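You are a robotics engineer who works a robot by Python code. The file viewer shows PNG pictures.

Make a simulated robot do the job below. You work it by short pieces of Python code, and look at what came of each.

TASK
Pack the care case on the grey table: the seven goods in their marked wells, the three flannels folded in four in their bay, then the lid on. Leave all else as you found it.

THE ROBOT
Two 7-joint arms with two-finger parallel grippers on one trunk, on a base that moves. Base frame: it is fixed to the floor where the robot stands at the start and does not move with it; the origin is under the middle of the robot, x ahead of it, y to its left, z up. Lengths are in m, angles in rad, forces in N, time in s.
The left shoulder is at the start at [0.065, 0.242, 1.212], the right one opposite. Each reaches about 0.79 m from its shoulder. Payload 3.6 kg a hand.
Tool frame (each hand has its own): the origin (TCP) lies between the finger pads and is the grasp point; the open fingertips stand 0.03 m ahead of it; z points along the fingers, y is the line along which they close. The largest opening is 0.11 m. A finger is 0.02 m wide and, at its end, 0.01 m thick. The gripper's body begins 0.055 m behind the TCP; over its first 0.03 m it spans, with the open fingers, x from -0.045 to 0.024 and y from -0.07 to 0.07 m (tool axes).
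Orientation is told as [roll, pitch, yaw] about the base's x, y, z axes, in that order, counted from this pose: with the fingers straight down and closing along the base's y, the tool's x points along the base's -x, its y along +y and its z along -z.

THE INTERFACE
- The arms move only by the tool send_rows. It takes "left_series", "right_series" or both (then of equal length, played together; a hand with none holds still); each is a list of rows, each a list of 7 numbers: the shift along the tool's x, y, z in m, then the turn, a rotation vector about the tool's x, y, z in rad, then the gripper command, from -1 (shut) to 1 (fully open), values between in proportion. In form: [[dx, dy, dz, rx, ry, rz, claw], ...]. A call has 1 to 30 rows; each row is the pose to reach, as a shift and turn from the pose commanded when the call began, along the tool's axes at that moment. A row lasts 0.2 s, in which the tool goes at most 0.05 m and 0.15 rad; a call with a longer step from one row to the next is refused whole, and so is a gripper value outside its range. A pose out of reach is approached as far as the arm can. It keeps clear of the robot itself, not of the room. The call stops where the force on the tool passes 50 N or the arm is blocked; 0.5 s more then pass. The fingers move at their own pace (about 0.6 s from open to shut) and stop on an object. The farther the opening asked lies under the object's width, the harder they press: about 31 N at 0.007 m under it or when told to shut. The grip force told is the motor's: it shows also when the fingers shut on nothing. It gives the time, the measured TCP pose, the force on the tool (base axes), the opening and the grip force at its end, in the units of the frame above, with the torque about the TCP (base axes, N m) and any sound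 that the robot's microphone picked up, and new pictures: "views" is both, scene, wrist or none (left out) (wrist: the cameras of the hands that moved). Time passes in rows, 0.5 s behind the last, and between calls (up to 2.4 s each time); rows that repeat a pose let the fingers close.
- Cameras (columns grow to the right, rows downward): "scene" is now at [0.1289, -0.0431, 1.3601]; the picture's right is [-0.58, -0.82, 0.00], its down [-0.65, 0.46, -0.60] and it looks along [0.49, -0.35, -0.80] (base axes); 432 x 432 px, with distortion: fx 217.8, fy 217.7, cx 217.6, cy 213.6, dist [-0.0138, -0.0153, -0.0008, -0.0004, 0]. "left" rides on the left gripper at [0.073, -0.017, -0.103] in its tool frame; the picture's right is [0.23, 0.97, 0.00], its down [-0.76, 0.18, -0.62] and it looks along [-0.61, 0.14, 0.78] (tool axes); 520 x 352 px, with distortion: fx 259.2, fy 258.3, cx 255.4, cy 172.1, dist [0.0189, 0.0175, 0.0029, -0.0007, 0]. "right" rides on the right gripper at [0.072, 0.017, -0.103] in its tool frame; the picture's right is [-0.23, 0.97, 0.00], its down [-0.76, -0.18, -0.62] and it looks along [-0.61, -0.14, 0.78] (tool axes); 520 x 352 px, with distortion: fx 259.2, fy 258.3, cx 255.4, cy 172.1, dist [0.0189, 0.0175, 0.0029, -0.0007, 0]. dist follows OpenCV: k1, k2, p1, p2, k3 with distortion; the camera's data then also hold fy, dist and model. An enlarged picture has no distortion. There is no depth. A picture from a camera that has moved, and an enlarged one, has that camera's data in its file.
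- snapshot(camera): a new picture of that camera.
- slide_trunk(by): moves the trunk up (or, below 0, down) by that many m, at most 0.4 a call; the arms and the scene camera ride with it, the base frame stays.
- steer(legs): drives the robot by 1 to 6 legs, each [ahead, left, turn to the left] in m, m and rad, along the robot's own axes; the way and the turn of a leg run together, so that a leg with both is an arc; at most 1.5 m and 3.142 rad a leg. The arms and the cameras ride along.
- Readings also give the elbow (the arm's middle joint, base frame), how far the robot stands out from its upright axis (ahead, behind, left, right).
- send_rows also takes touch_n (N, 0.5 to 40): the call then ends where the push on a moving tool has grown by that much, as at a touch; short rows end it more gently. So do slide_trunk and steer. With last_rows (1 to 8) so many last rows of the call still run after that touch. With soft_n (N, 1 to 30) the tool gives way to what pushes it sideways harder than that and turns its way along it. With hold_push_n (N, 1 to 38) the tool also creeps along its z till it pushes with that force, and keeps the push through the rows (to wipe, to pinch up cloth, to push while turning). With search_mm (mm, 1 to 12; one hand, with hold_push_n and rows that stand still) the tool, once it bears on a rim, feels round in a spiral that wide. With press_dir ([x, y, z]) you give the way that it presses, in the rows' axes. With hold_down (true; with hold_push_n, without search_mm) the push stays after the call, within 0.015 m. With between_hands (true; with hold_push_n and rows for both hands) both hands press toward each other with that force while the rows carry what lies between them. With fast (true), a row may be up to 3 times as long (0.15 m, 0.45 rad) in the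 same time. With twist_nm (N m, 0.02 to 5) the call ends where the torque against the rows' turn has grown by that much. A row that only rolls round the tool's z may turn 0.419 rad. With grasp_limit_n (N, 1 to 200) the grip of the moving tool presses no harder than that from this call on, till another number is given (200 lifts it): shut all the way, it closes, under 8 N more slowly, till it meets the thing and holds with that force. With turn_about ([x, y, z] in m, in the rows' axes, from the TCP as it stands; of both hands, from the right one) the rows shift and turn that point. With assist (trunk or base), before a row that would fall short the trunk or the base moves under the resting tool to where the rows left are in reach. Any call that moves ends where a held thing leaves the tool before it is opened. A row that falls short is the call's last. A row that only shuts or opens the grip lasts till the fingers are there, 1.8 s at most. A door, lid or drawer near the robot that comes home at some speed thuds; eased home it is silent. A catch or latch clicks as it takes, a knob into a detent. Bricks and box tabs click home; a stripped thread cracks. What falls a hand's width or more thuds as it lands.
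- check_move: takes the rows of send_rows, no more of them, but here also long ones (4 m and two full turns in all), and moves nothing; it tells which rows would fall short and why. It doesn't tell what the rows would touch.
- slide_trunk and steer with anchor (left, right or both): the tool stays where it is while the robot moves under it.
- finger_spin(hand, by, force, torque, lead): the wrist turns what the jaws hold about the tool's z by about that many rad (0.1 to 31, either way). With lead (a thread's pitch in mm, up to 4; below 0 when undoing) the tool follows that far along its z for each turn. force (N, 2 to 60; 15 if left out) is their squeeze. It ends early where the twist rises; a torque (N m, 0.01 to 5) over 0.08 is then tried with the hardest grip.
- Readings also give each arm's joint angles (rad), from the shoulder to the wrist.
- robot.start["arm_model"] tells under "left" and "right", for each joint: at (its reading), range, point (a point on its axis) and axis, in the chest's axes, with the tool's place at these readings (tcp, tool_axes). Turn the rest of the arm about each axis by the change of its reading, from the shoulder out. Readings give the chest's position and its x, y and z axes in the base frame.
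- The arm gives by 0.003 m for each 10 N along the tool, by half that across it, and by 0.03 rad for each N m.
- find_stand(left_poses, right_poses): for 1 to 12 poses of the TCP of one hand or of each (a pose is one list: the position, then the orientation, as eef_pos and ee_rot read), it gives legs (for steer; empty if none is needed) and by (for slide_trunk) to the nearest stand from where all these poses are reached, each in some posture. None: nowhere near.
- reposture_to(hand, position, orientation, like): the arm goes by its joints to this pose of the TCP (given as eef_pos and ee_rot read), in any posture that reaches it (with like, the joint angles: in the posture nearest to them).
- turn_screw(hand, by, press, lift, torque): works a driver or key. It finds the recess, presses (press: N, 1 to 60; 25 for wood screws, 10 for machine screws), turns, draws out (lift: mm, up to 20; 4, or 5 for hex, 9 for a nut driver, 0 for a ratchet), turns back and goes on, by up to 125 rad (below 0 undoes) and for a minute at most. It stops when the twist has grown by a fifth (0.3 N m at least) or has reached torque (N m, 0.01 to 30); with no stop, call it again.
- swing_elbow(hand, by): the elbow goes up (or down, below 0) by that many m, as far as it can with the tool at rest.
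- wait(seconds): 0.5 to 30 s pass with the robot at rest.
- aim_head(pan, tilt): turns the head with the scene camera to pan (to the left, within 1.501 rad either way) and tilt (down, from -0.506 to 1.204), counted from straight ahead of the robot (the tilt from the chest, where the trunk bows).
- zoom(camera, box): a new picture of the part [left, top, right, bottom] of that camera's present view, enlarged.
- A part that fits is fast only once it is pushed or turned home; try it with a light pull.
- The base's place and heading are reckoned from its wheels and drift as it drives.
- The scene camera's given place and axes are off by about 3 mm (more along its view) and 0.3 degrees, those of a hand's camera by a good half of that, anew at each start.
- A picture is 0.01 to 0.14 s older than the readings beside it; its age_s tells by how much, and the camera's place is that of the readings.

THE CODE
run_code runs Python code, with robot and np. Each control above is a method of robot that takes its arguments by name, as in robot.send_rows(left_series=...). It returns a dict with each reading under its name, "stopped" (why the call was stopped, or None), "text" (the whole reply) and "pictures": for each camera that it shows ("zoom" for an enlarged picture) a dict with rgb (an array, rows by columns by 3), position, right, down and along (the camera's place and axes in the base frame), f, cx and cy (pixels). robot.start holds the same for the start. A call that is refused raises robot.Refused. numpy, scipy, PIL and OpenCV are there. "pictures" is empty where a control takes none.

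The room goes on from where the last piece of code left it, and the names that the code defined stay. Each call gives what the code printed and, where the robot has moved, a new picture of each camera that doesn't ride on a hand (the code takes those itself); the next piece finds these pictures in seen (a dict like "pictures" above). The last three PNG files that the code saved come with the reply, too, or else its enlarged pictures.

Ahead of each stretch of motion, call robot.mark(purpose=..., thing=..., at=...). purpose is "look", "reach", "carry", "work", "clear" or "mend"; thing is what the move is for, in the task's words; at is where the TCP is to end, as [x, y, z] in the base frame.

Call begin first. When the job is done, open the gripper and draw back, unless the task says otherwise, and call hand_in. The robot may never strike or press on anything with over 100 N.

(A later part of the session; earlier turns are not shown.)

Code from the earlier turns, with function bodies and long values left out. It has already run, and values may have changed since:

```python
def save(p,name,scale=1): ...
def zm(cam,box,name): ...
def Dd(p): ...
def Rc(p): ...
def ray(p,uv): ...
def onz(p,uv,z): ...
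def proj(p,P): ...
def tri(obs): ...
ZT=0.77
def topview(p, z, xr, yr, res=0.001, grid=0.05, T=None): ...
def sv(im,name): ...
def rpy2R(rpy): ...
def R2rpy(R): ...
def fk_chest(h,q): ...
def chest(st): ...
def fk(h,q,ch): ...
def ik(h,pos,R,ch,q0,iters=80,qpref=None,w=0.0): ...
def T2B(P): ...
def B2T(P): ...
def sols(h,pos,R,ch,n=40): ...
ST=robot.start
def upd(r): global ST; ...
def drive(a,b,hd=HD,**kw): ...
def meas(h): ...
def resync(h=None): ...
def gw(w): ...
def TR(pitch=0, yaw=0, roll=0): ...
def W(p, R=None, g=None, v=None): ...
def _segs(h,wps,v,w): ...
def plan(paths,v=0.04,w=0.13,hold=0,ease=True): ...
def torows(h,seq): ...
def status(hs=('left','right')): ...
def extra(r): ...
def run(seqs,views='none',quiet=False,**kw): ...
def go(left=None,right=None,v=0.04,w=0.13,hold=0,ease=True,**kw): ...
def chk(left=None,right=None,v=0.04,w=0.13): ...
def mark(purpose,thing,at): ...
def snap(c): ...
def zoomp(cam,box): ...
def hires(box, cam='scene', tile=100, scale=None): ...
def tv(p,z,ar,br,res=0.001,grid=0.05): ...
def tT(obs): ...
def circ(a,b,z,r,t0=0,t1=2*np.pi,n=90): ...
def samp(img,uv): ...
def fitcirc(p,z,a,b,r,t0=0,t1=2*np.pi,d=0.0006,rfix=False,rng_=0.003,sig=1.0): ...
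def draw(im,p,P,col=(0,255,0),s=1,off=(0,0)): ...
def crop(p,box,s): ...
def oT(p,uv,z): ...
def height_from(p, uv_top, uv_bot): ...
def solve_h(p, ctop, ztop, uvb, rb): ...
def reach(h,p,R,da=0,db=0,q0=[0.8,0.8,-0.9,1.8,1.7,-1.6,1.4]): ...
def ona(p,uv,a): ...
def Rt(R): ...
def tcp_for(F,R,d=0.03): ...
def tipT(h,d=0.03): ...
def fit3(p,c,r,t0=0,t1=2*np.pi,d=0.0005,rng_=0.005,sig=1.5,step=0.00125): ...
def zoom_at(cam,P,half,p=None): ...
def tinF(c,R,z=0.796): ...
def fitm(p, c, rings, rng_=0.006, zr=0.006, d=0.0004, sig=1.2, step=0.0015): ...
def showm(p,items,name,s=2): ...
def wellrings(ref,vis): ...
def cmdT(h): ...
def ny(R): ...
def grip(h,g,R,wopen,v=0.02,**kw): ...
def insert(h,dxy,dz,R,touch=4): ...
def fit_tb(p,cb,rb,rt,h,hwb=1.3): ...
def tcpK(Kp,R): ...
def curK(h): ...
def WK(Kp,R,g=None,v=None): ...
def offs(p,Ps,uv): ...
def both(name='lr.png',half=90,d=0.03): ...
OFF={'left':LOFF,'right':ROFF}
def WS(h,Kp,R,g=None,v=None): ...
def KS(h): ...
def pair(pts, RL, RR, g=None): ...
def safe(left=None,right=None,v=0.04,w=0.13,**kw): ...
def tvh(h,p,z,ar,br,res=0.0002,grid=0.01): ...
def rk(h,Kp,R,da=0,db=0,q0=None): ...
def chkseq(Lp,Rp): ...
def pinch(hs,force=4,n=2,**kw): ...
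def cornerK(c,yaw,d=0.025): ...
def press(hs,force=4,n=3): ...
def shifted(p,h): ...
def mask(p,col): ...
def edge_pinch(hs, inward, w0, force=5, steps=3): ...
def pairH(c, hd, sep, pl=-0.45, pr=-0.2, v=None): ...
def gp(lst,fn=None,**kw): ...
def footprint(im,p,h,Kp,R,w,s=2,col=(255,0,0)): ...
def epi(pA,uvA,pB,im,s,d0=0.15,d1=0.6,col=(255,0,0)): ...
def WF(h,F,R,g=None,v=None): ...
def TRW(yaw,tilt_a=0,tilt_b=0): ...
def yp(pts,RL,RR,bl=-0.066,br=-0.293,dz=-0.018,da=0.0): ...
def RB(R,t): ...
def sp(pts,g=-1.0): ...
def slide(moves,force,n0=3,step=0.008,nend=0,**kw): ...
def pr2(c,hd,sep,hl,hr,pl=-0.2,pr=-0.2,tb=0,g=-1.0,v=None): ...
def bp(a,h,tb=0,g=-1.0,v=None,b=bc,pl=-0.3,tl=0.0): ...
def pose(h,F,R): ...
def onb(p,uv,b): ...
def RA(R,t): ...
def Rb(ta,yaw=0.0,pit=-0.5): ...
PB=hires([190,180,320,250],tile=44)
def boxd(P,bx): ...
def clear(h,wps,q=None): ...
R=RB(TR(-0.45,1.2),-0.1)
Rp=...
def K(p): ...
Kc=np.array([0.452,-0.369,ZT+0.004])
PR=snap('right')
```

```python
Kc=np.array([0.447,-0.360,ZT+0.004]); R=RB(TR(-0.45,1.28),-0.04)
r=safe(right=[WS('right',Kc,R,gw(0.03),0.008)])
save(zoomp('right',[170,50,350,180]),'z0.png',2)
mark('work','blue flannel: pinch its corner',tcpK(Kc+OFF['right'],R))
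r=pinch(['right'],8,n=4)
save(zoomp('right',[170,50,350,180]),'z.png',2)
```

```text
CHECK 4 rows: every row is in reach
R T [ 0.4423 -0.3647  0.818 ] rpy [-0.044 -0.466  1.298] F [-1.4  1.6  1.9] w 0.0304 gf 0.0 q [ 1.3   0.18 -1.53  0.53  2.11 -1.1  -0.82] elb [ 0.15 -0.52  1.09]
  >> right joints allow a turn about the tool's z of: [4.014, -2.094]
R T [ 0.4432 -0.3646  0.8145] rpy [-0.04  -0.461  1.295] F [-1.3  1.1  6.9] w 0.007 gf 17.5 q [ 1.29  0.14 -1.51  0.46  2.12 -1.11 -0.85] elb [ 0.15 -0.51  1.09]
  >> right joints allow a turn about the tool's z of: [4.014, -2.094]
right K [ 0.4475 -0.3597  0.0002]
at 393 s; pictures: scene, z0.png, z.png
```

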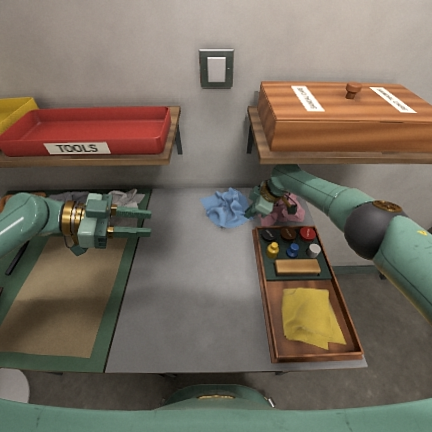

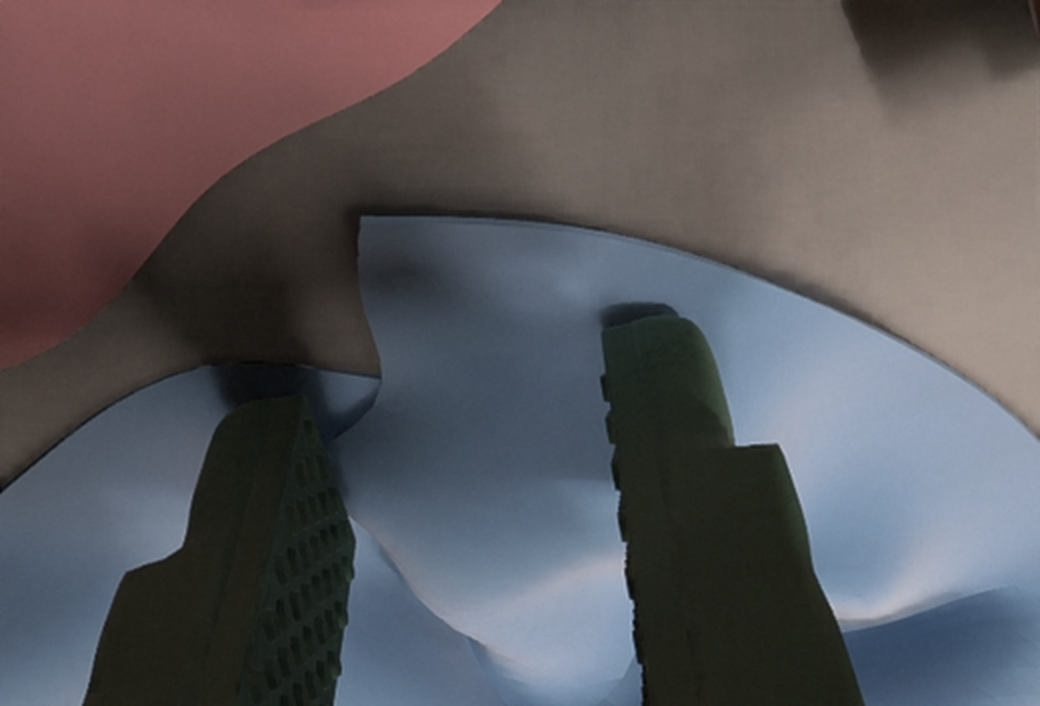

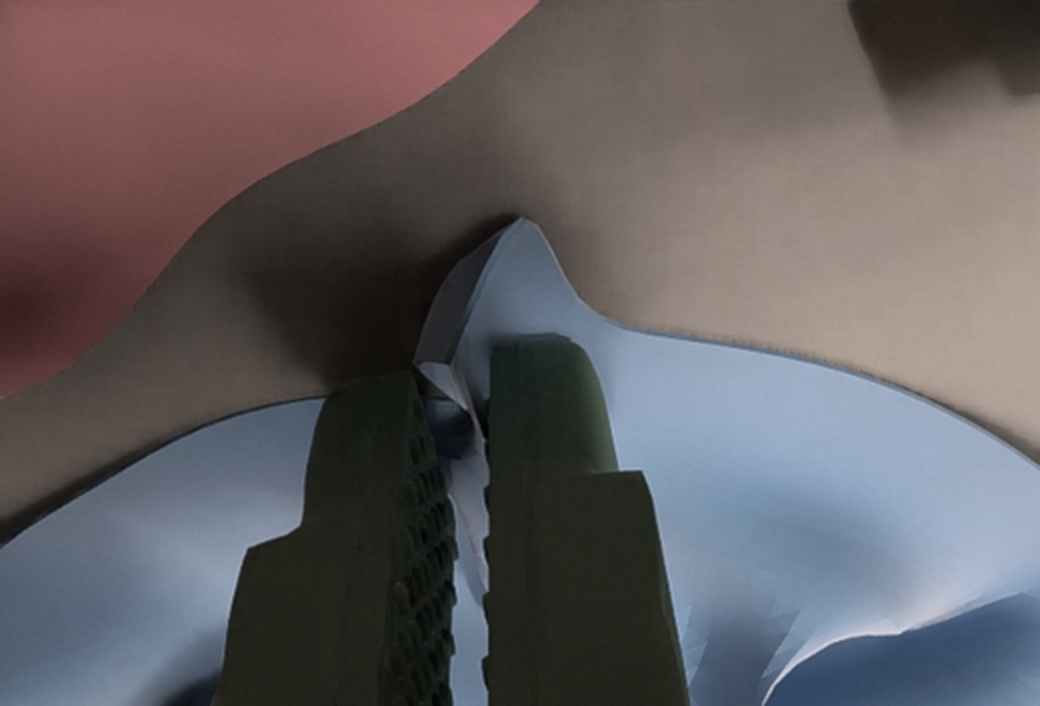

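```python
mark('carry','blue flannel: to the free part of the table',tcp_for(np.array([0.15,-0.27,ZT+0.40])+OFF['right'],TR(-0.55,1.3)))
r=safe(right=[WS('right',[0.44,-0.345,ZT+0.022],R,-1.0,0.018),WS('right',[0.39,-0.30,ZT+0.03],RB(R,-0.1),-1.0)],v=0.03)
r=upd(robot.steer(legs=[[-0.13,0,0]])); extra(r); resync('left'); resync('right')
print(B2T(np.array(list(ST['robot x, y, heading'][:2])+[0])),ST['robot x, y, heading'])
RRh=TR(-0.5,1.3)
r=safe(right=[WF('right',[0.22,-0.28,ZT+0.14],RB(TR(-0.5,1.3),-0.1),-1.0),WF('right',[0.15,-0.27,ZT+0.40],RRh,-1.0)],v=0.04)
```

```text
CHECK 5 rows: every row is in reach
R T [ 0.3817 -0.3054  0.8404] rpy [-0.152 -0.487  1.352] F [-1.3  1.3  1.8] w 0.0022 gf 30.2 q [ 1.38  0.37 -1.73  1.23  1.68 -0.83 -0.25] elb [ 0.15 -0.58  1.11]
  >> right joints allow a turn about the tool's z of: [3.84, -2.618]
[-0.3281 -0.2439  0.    ] [0.037, -0.2202, 0.266]
CHECK 11 rows: every row is in reach
R T [ 0.1455 -0.2845  1.209 ] rpy [-0.003 -0.496  1.3  ] F [-1.4  1.3  1.3] w 0.0022 gf 31.0 q [ 2.11  0.54 -1.58  1.72  2.41 -1.45  0.31] elb [-0.01 -0.63  1.32]
  >> right joints allow a turn about the tool's z of: [3.142, -4.189]
at 399 s; pictures: scene
```

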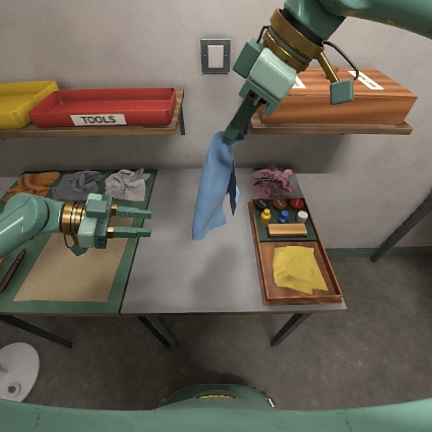

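```python
PH=hires([180,110,285,265],tile=54); print(PH['rgb'].shape); save(PH,'h.png',1); PL=snap('left'); save(PL,'l.png',2); save(snap('right'),'r.png',2); status()
```

```text
(1241, 841, 3)
L T [ 0.1246 -0.081   0.9912] rpy [ 0.003 -1.239 -1.407] F [-0.3 -0.7  0.1] w 0.041 gf 0.1 q [ 0.59  1.   -0.68  1.88  2.39 -0.98 -0.94] elb [-0.15  0.25  1.06]
R T [ 0.1455 -0.2845  1.209 ] rpy [-0.003 -0.496  1.3  ] F [-1.4  1.3  1.3] w 0.0022 gf 31.0 q [ 2.11  0.54 -1.58  1.72  2.41 -1.45  0.31] elb [-0.01 -0.63  1.32]
at 401 s; pictures: h.png, l.png, r.png
```

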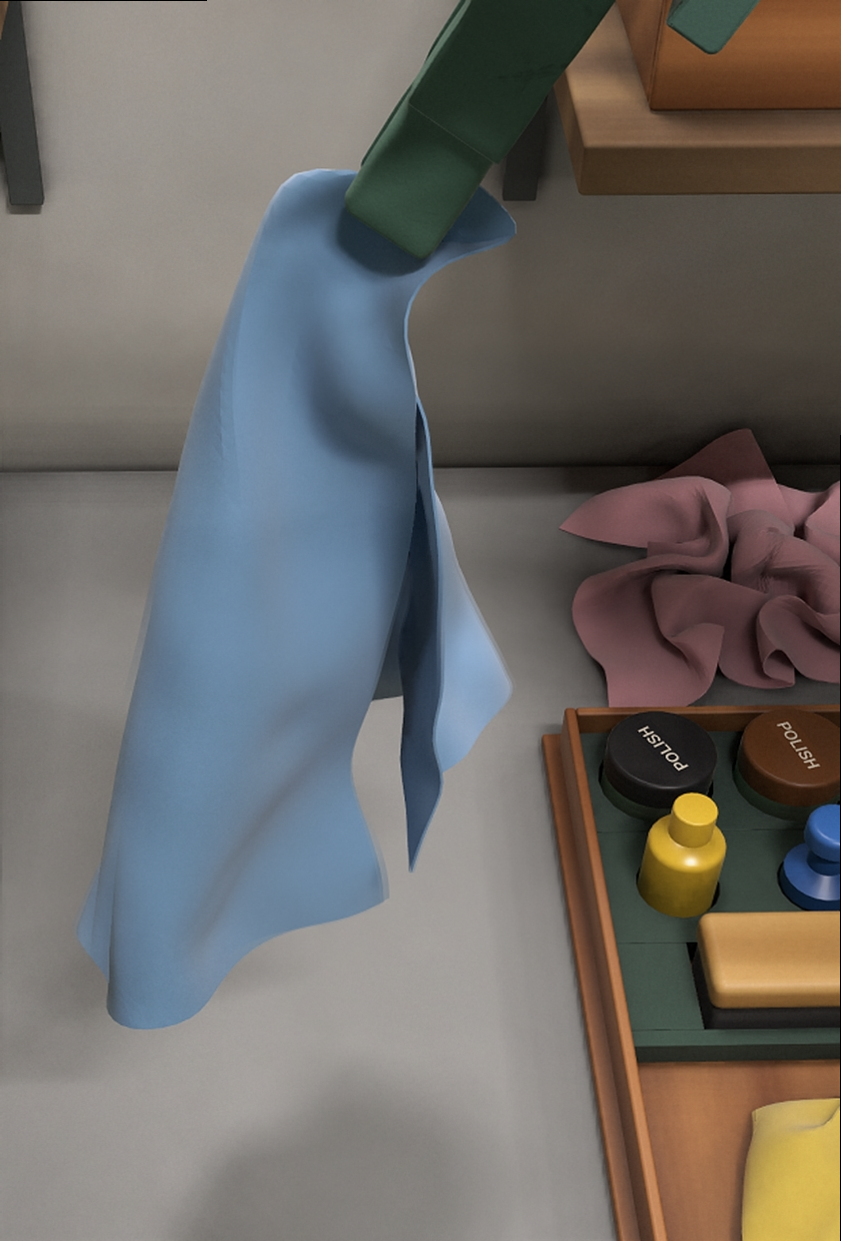

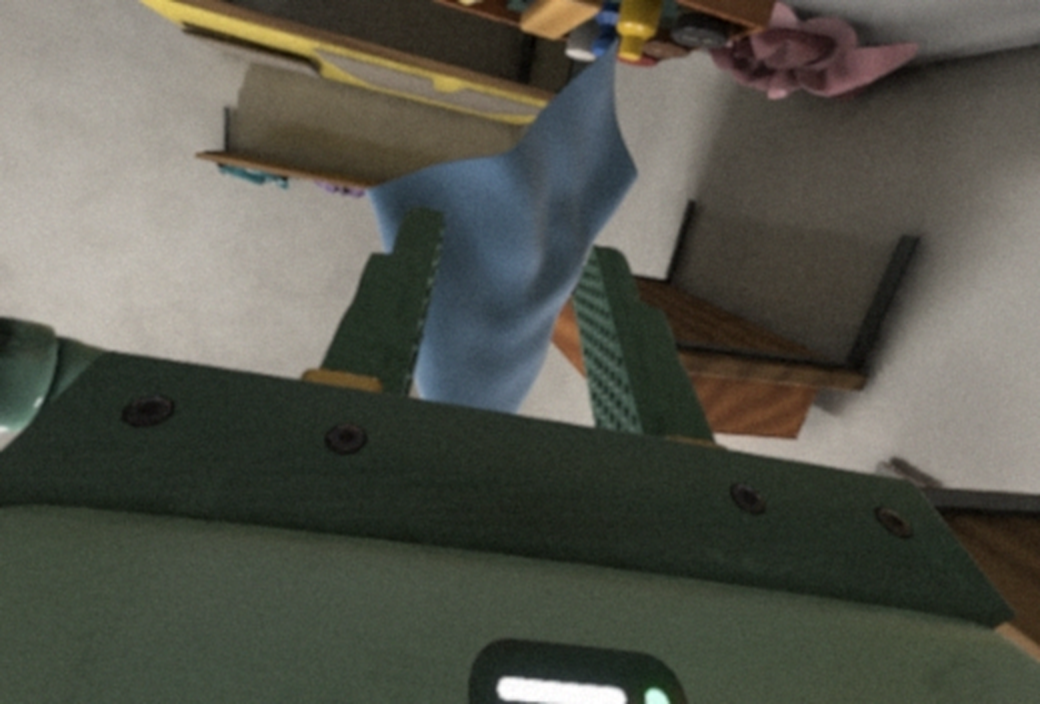

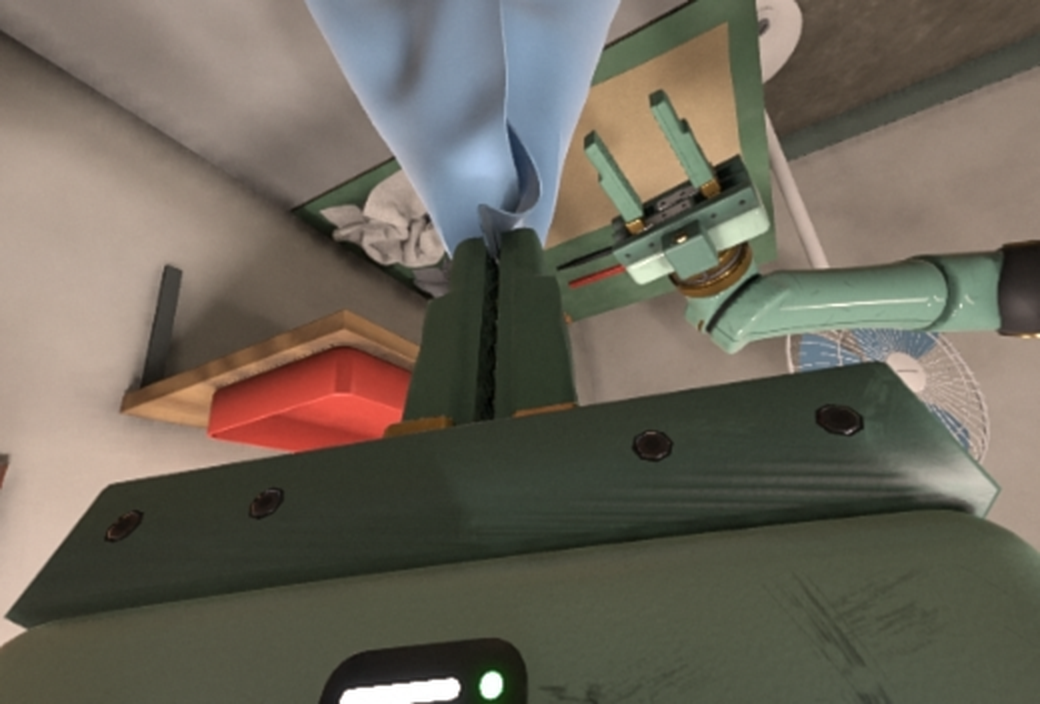

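```python
RRa=TR(-0.15,-1.2); RL=TR(-1.3,-1.4); Fl=np.array([0.14,-0.12,ZT+0.185])
mark('reach','blue flannel: second corner',tcp_for(Fl+OFF['left'],RL))
r=safe(right=[WF('right',[0.155,-0.265,ZT+0.395],TR(-0.35,0.05),-1.0),WF('right',[0.16,-0.26,ZT+0.39],RRa,-1.0)],
       left=[WF('left',[0.135,-0.10,ZT+0.19],TR(-1.27,-1.4),gw(0.04)),WF('left',Fl,RL,gw(0.04))],v=0.035,w=0.14)
```

```text
CHECK 20 rows: every row is in reach
L T [ 0.1305 -0.1071  0.9734] rpy [-0.012 -1.295 -1.392] F [-0.2 -0.7 -0.2] w 0.041 gf 0.1 q [ 0.57  0.89 -0.69  1.83  2.36 -0.96 -0.99] elb [-0.15  0.23  1.03]
R T [ 0.1569 -0.2571  1.2026] rpy [-0.002 -0.147 -1.198] F [-9.2  0.8 -2. ] w 0.0022 gf 30.5 q [ 2.4   0.01 -2.03  1.27  2.86 -1.86  2.82] elb [-0.02 -0.47  1.41]
  >> left joints allow a turn about the tool's z of: [2.443, -4.363]
  >> right joints allow a turn about the tool's z of: [0.175, -6.283]
at 406 s; pictures: scene
```

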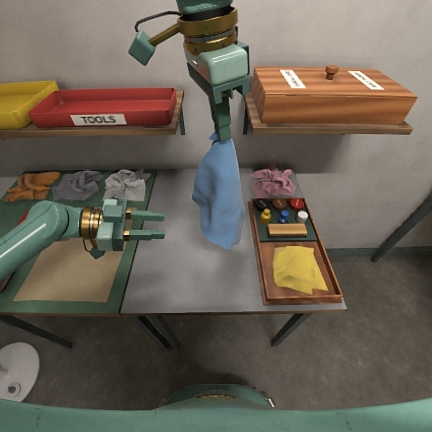

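```python
PH=hires([180,150,275,250],tile=48); print(PH['rgb'].shape); save(PH,'h.png',1); ZL=zoomp('left',[130,20,390,200]); save(ZL,'l.png',2); save(snap('right'),'r.png',2)
```

```text
(900, 855, 3)
at 409 s; pictures: h.png, l.png, r.png
```

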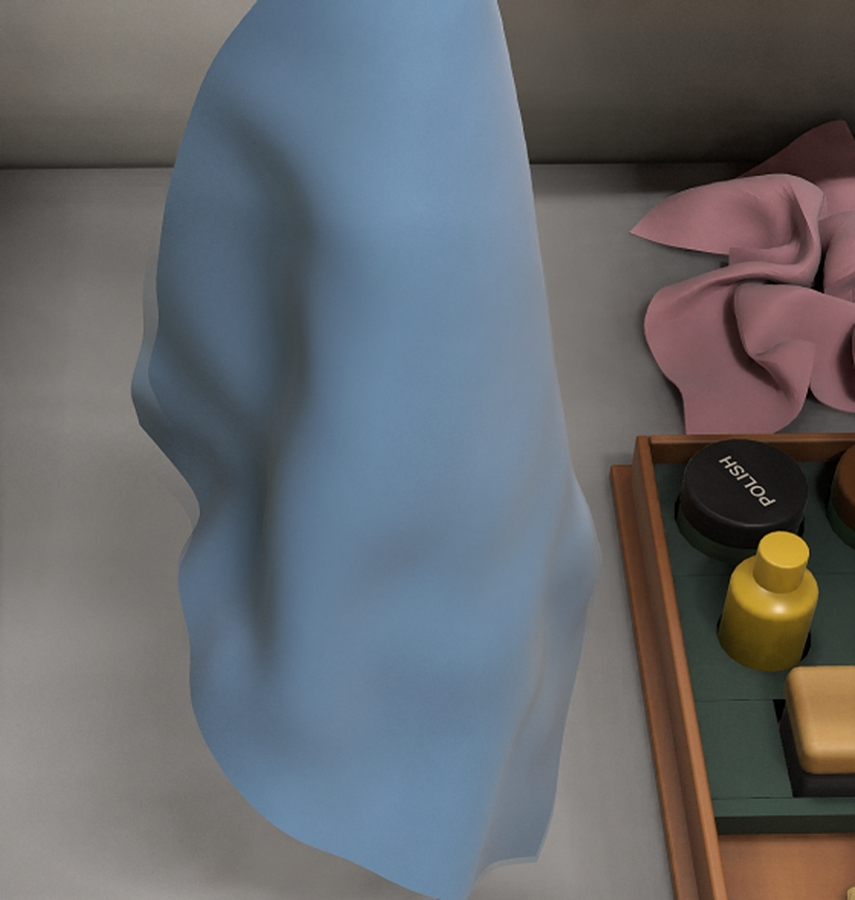

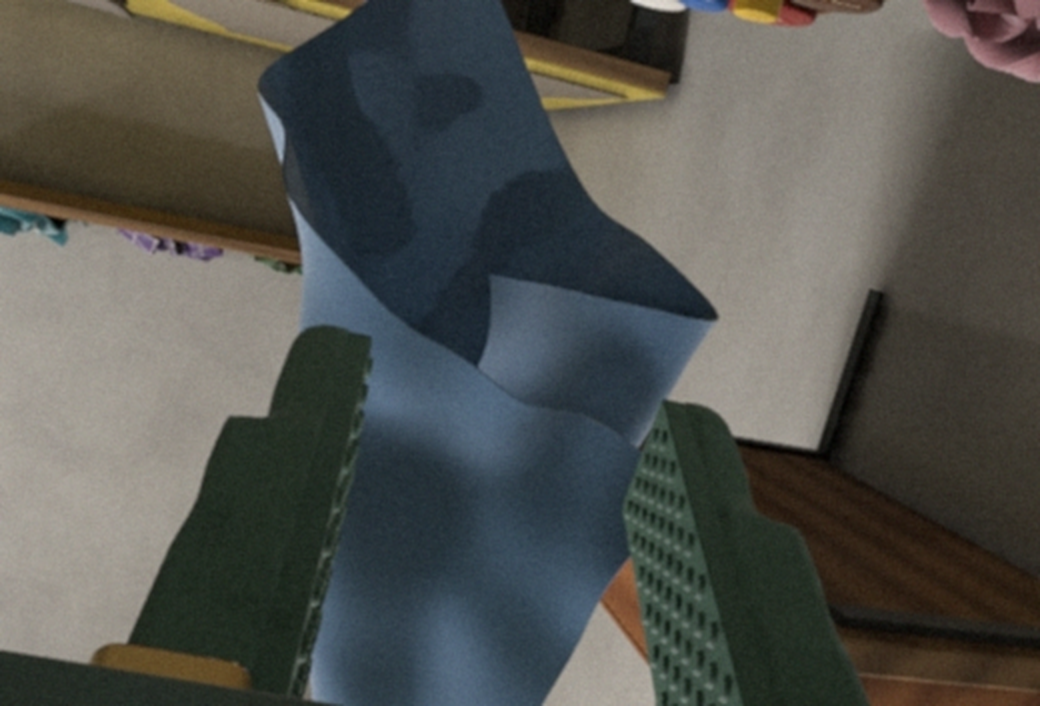

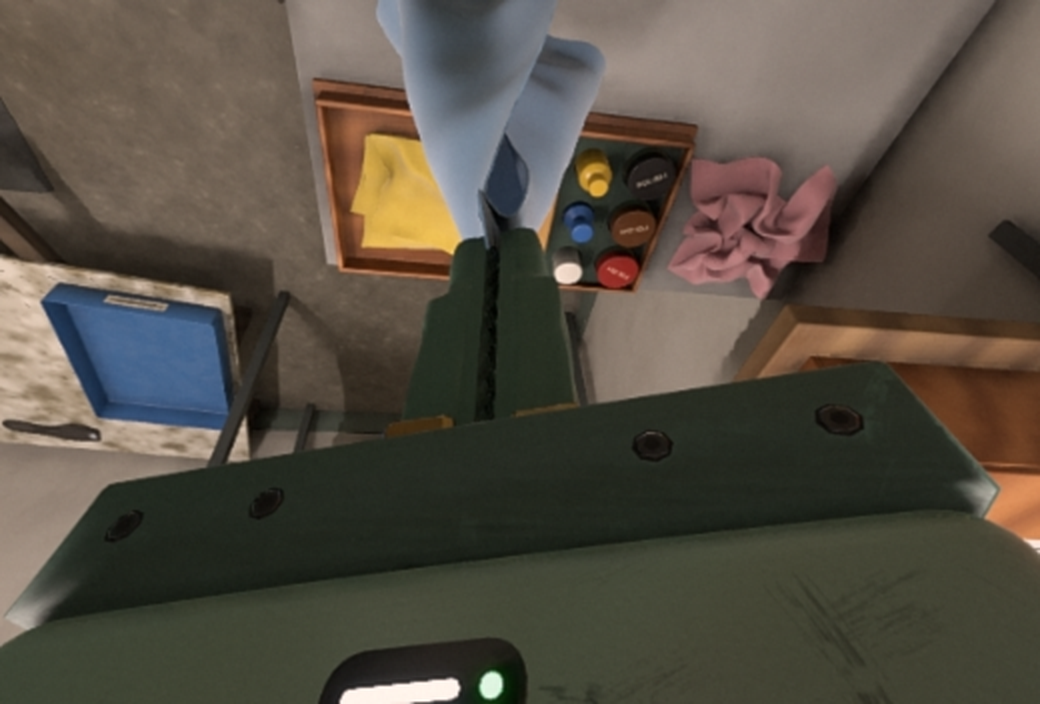

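```python
PL=shifted(ZL,'left')
print(tT([(PH,(135,410)),(PL,(637/2,447/2))]))
print(tT([(PH,(198,515)),(PL,(520/2,402/2))]))
print(tT([(PH,(190,690)),(PL,(300/2,215/2))]))
print(tipT('right')-OFF['right'])
```

```text
(array([ 0.2074, -0.1987,  0.979 ]), [0.0104, 0.0104])
(array([ 0.1778, -0.2146,  0.973 ]), [0.0062, 0.0062])
(array([ 0.1267, -0.2122,  0.9463]), [0.0151, 0.0151])
[ 0.1604 -0.2602  1.1599]
at 409 s; pictures: none, as the robot has not moved
```

```python
RRa=TR(-0.2,0.3); Fl=np.array([0.135,-0.135,0.98]); RL=TR(-1.3,-1.45)
r=safe(right=[WF('right',[0.19,-0.27,ZT+0.39],RRa,-1.0)],left=[WF('left',Fl,RL,gw(0.04))],v=0.035,w=0.13)
```

```text
CHECK 13 rows: every row is in reach
L T [ 0.1268 -0.1225  0.9982] rpy [ 0.    -1.302 -1.448] F [-0.1 -0.9 -0.1] w 0.041 gf 0.1 q [ 0.64  0.88 -0.71  1.87  2.35 -0.98 -0.92] elb [-0.13  0.22  1.04]
R T [ 0.1831 -0.273   1.2021] rpy [ 0.003 -0.202  0.296] F [-4.9  1.5  0.7] w 0.0022 gf 31.3 q [ 2.1   0.24 -1.57  1.43  2.43 -1.94  1.52] elb [ 0.02 -0.54  1.33]
  >> left joints allow a turn about the tool's z of: [3.142, -4.363]
  >> right joints allow a turn about the tool's z of: [1.92, -5.061]
at 412 s; pictures: scene
```

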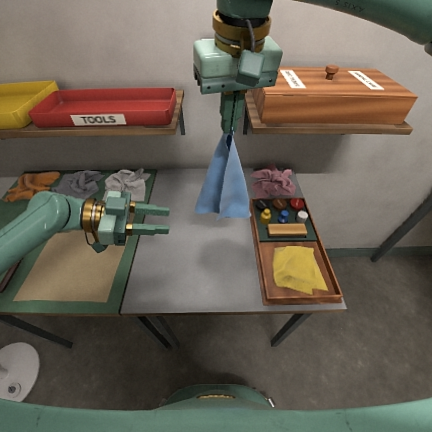

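```python
PH=hires([170,150,265,250],tile=48); print(PH['rgb'].shape); save(PH,'h.png',1); ZL=zoomp('left',[130,20,390,200]); save(ZL,'l.png',2)
```

```text
(900, 855, 3)
at 415 s; pictures: h.png, l.png
```

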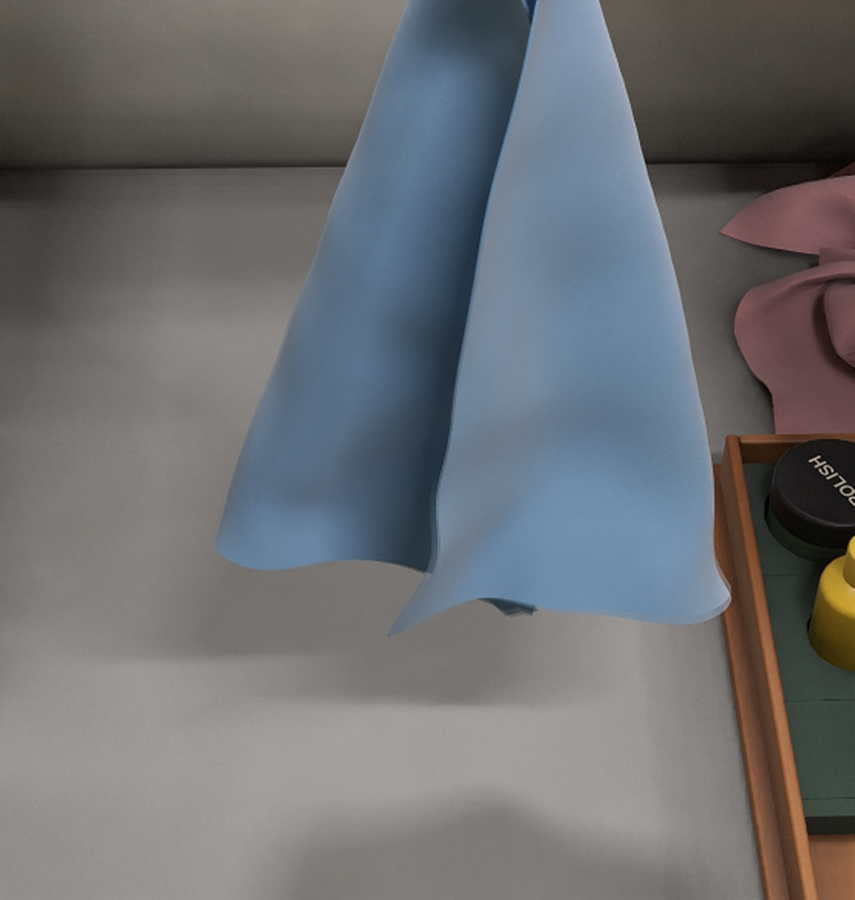

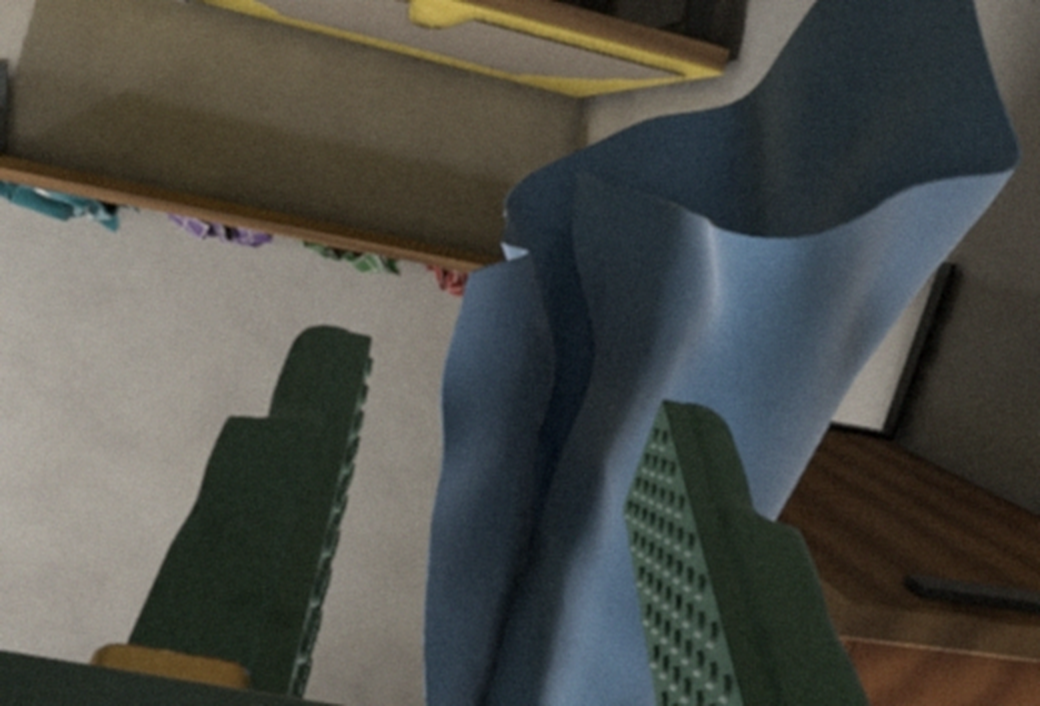

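```python
PL=shifted(ZL,'left')
ct,e_=tT([(PH,(388,636)),(PL,(470/2,273/2))]); print(ct,e_)
print('low edge',tT([(PH,(478,598)),(PL,(527/2,254/2))]))
print('up edge',tT([(PH,(437,520)),(PL,(443/2,380/2))]), tT([(PH,(433,570)),(PL,(450/2,335/2))]))
print('inner tip',tT([(PH,(535,610)),(PL,(578/2,172/2))]))
print('inner fold',tT([(PH,(220,545)),(PL,(712/2,225/2))]))
save(zoomp('left',[215,60,325,160]),'z.png',2); save(zoomp('scene',[205,195,240,230]),'z2.png',2)
```

```text
[ 0.1468 -0.2396  0.9678] [0.0, 0.0]
low edge (array([ 0.1647, -0.2639,  0.9623]), [0.0002, 0.0002])
up edge (array([ 0.1517, -0.2538,  1.0004]), [0.0049, 0.0049]) (array([ 0.1494, -0.2522,  0.9869]), [0.0029, 0.0029])
inner tip (array([ 0.178 , -0.2811,  0.9404]), [0.0005, 0.0005])
inner fold (array([ 0.189 , -0.1932,  0.9488]), [0.0061, 0.0061])
at 415 s; pictures: z.png, z2.png
```

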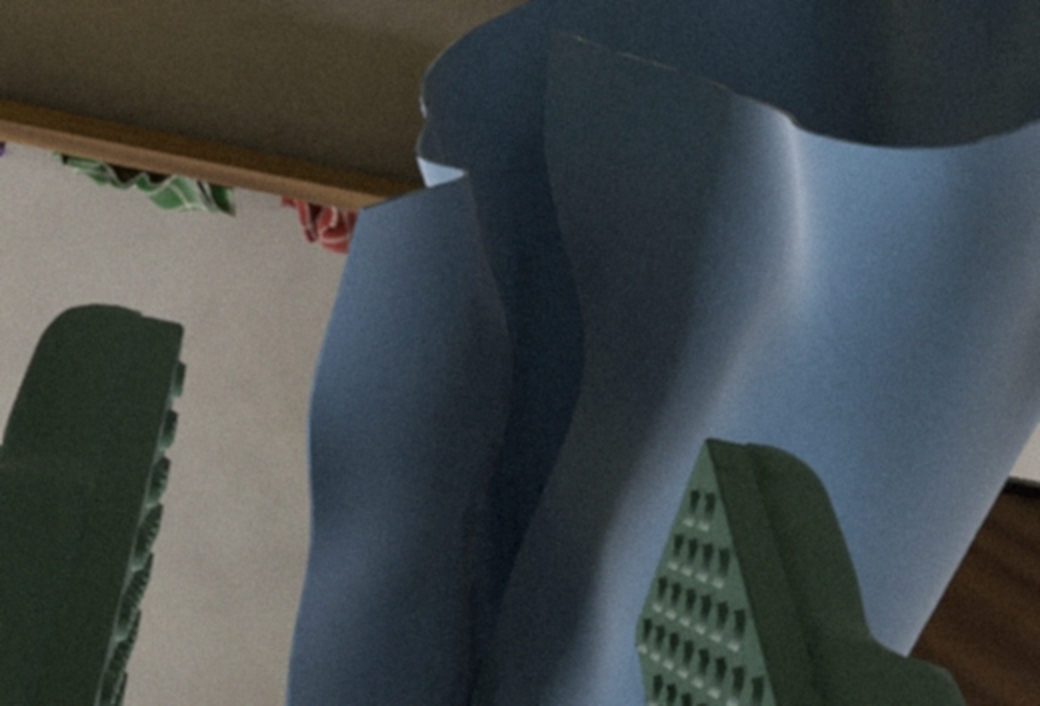

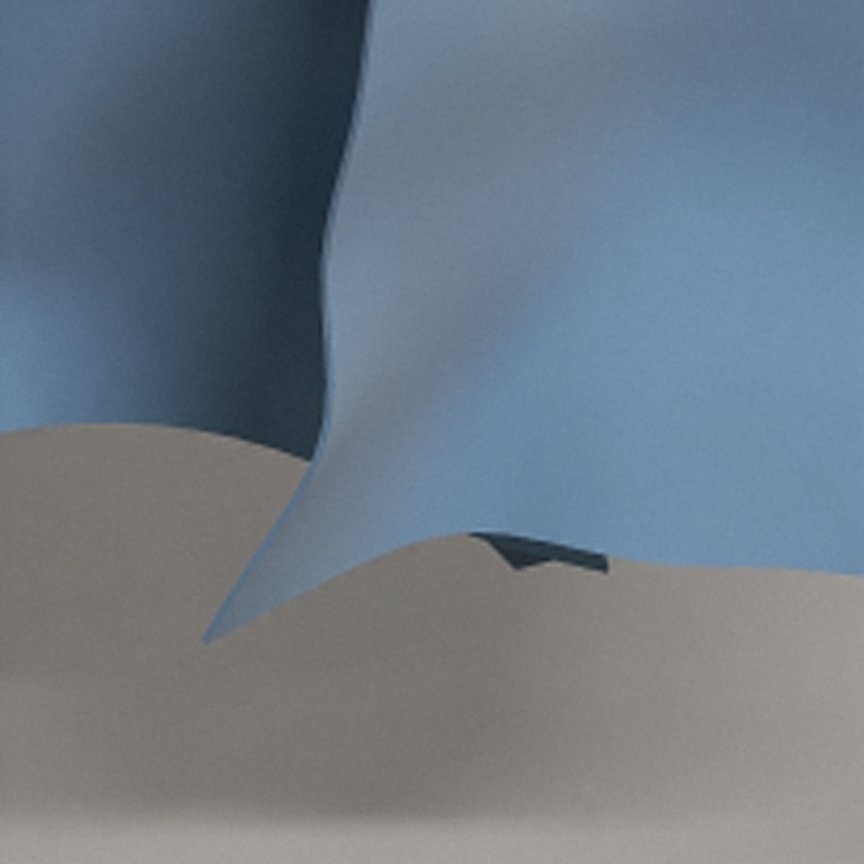

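```python
RL=TR(-1.35,-1.0); zt=Rt(RL)[:,2]
Fl=ct+0.022*zt+np.array([-0.0015,-0.001,0.006])
mark('reach','blue flannel: second corner',tcp_for(Fl+OFF['left'],RL))
wp=[WF('left',Fl-0.05*zt,RL,gw(0.03)),WF('left',Fl,RL,gw(0.028),0.018)]; chk(left=wp)
seq=plan({'left':wp},v=0.03)
seq['left']+= [(seq['left'][-1][0],seq['left'][-1][1],-1.0)]*2
r=run(seq)
save(zoomp('scene',[185,170,255,240]),'z2.png',2); save(zoomp('left',[170,70,350,192]),'z.png',2)
```

```text
CHECK 8 rows: every row is in reach
L T [ 0.1366 -0.2505  0.9861] rpy [-0.002 -1.352 -0.995] F [-0.2 -1.  -0.2] w 0.0019 gf 31.0 q [ 0.48  0.49 -0.77  2.06  0.88 -0.65  0.1 ] elb [-0.14  0.12  0.95]
  >> left joints allow a turn about the tool's z of: [5.76, -3.142]
at 418 s; pictures: scene, z2.png, z.png
```

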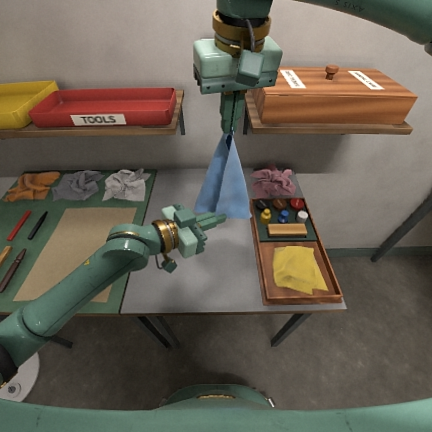

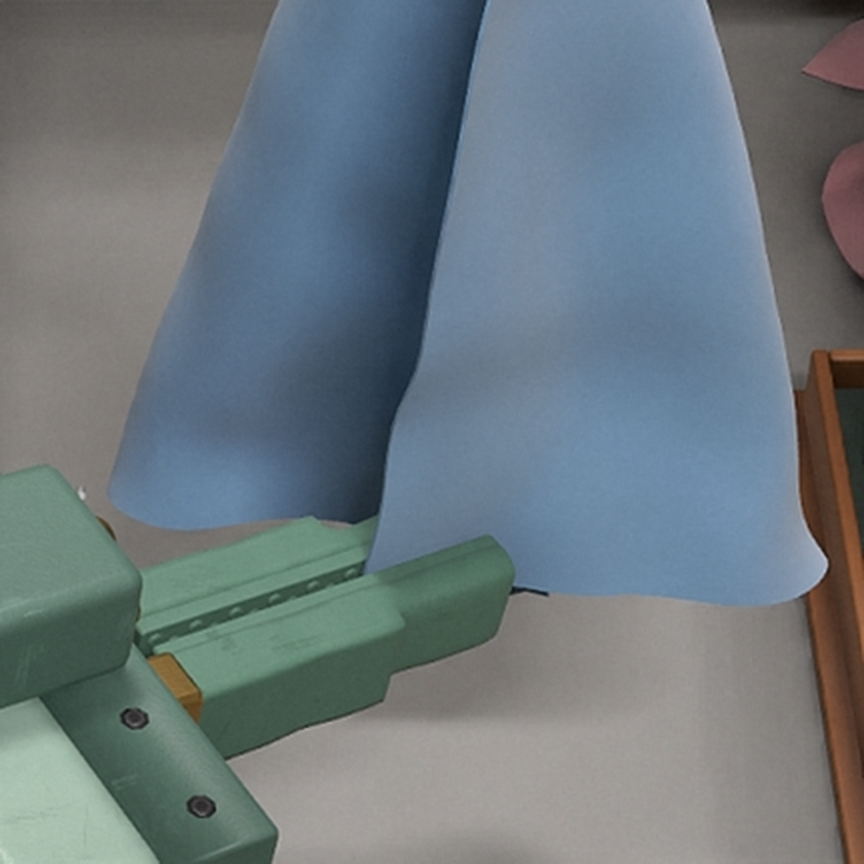

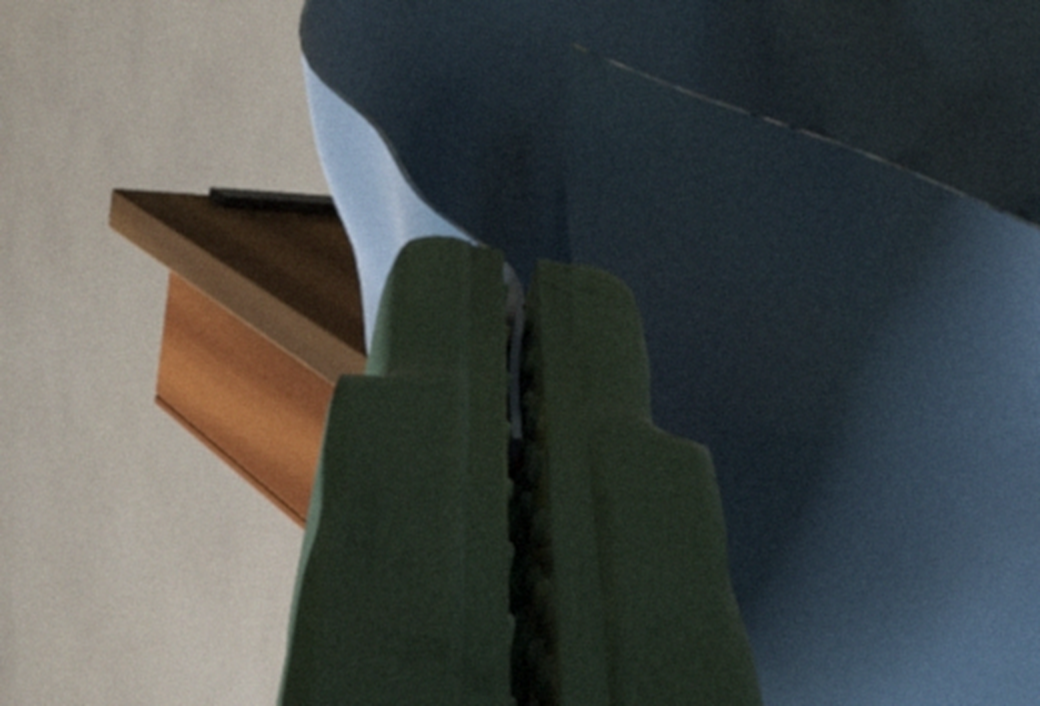

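```python
RL=TR(-0.05,-1.55); Fl=np.array([0.16,-0.19,ZT+0.37])
RV=TR(-1.3,1.35); Fr=np.array([0.13,-0.35,ZT+0.185])
mark('work','blue flannel: hang it from one corner',tcp_for(Fl+OFF['left'],RL))
Lp=[WF('left',[0.14,-0.19,ZT+0.25],TR(-0.9,-1.2),-1.0),WF('left',[0.15,-0.17,ZT+0.32],TR(-0.45,-1.4),-1.0),WF('left',[0.151,-0.171,ZT+0.325],TR(-0.42,-1.41),-1.0),WF('left',[0.155,-0.18,ZT+0.355],TR(-0.2,-1.5),-1.0),WF('left',Fl,RL,-1.0)]
Rp=[WF('right',[0.185,-0.30,ZT+0.35],TR(-0.4,0.5),-1.0),WF('right',[0.17,-0.32,ZT+0.29],TR(-0.6,0.8),-1.0),WF('right',[0.168,-0.324,ZT+0.287],TR(-0.62,0.83),gw(0.04),0.003),WF('right',[0.14,-0.375,ZT+0.25],TR(-1.0,1.15),gw(0.04)),WF('right',Fr,RV,gw(0.036))]
r=safe(left=Lp,right=Rp,v=0.035,w=0.14)
```

```text
CHECK 17 rows: every row is in reach
L T [ 0.155  -0.2046  1.1806] rpy [ 0.005 -0.051 -1.552] F [-0.2  0.3 -0.1] w 0.0019 gf 30.9 q [ 1.94  0.3  -1.4   1.48  2.6  -2.23  0.48] elb [0.04 0.06 1.29]
R T [ 0.1214 -0.3796  0.9752] rpy [ 0.002 -1.299  1.349] F [-0.  -1.1 -0.1] w 0.0368 gf 0.1 q [ 0.69  0.96 -0.89  1.89  2.39 -0.75 -1.08] elb [-0.15 -0.73  1.05]
  >> left joints allow a turn about the tool's z of: [4.014, -3.142]
  >> right joints allow a turn about the tool's z of: [4.538, -2.443]
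at 422 s; pictures: scene
```

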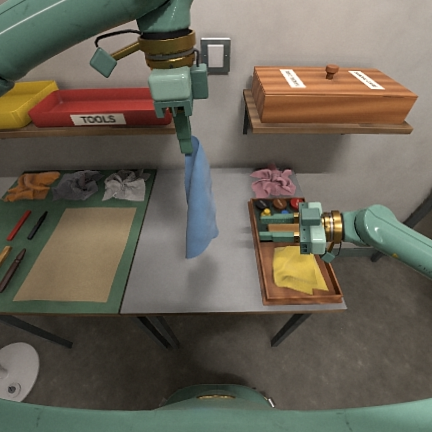

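```python
PH=hires([160,125,270,255],tile=54); print(PH['rgb'].shape); save(PH,'h.png',1); ZR=zoomp('right',[130,20,390,200]); save(ZR,'r.png',2); save(snap('left'),'l.png',2)
```

```text
(1040, 880, 3)
at 424 s; pictures: h.png, r.png, l.png
```

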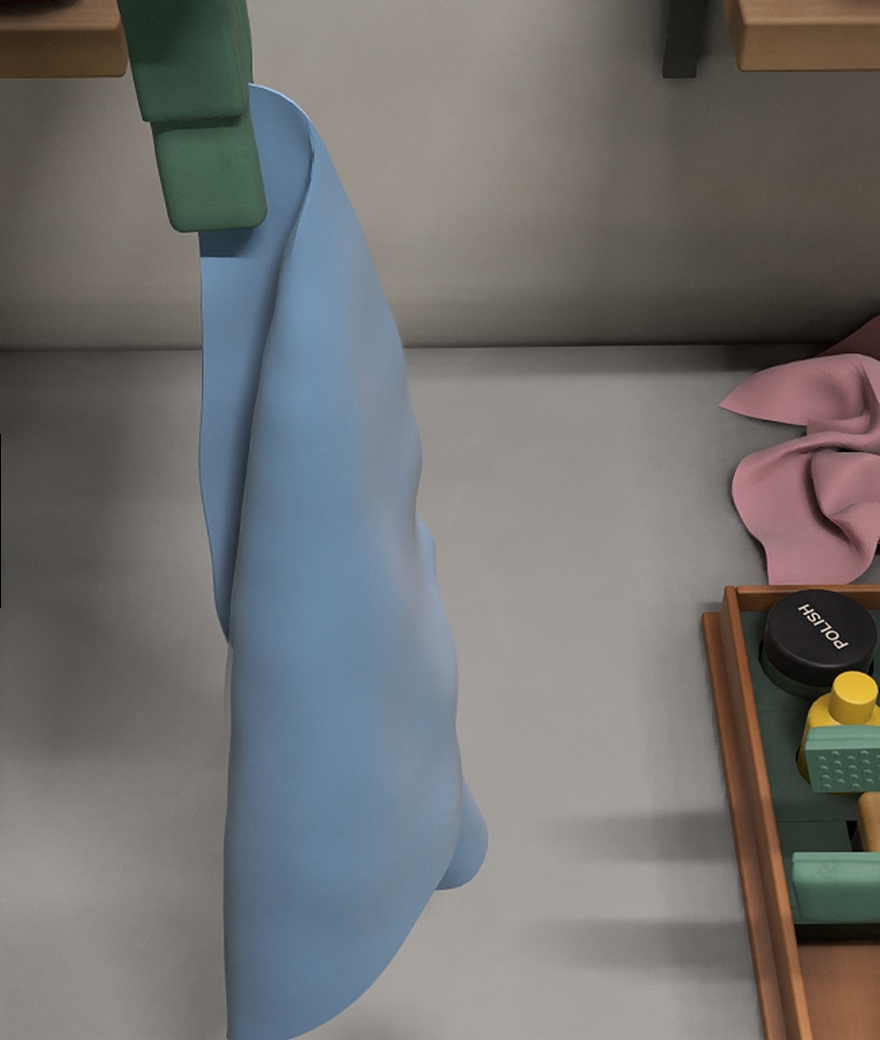

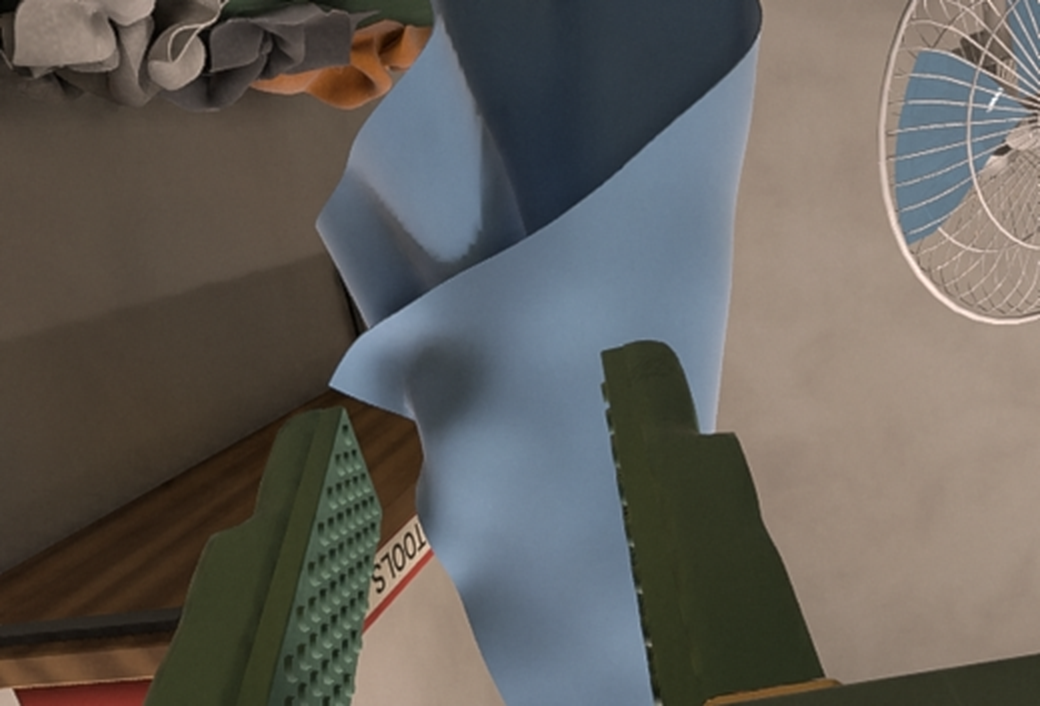

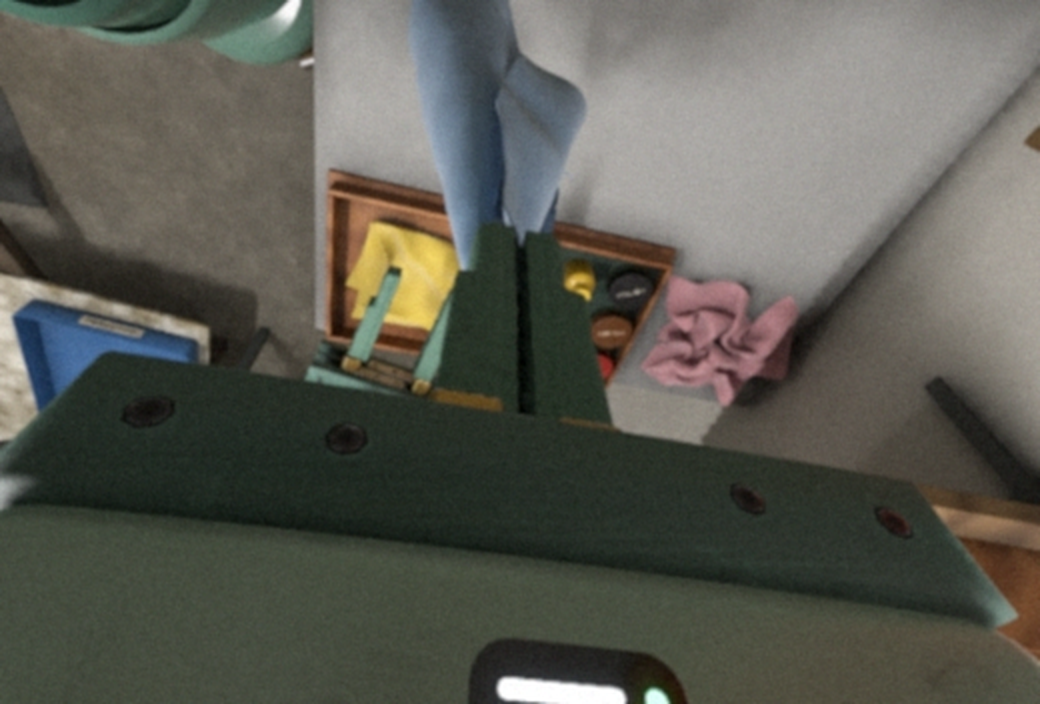

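```python
RL=TR(-0.03,-3.0); Fl=np.array([0.2,-0.19,ZT+0.355])
RV=TR(-1.3,1.4); Fr=np.array([0.145,-0.315,ZT+0.17])
mark('reach','blue flannel: second corner',tcp_for(Fr+OFF['right'],RV))
r=safe(left=[WF('left',Fl,RL,-1.0)],right=[WF('right',Fr,RV,gw(0.036))],v=0.035,w=0.13)
```

```text
CHECK 13 rows: every row is in reach
L T [ 0.1969 -0.206   1.165 ] rpy [ 0.004 -0.03  -2.999] F [ 0.1  0.3 -0.1] w 0.0019 gf 30.4 q [ 1.84  0.19 -1.3   1.23  2.58 -2.44 -0.96] elb [0.05 0.02 1.26]
R T [ 0.1377 -0.3447  0.9608] rpy [ 0.016 -1.3    1.38 ] F [ 0.6 -1.2 -0.2] w 0.0368 gf 0.1 q [ 0.75  0.83 -0.94  1.78  2.34 -0.79 -1.06] elb [-0.12 -0.7   1.04]
  >> left joints allow a turn about the tool's z of: [2.269, -4.538]
  >> right joints allow a turn about the tool's z of: [4.538, -2.269]
at 427 s; pictures: scene
```

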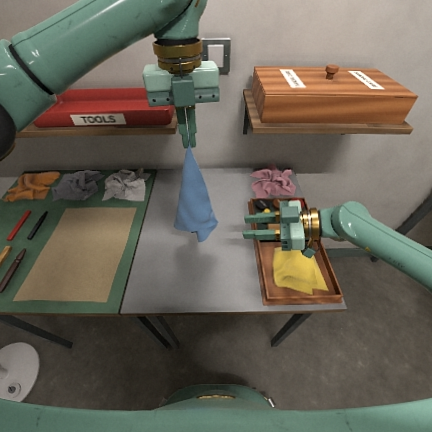

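```python
PH=hires([165,150,260,250],tile=48); print(PH['rgb'].shape); save(PH,'h.png',1); ZR=zoomp('right',[130,20,390,200]); save(ZR,'r.png',2)
```

```text
(900, 854, 3)
at 429 s; pictures: h.png, r.png
```

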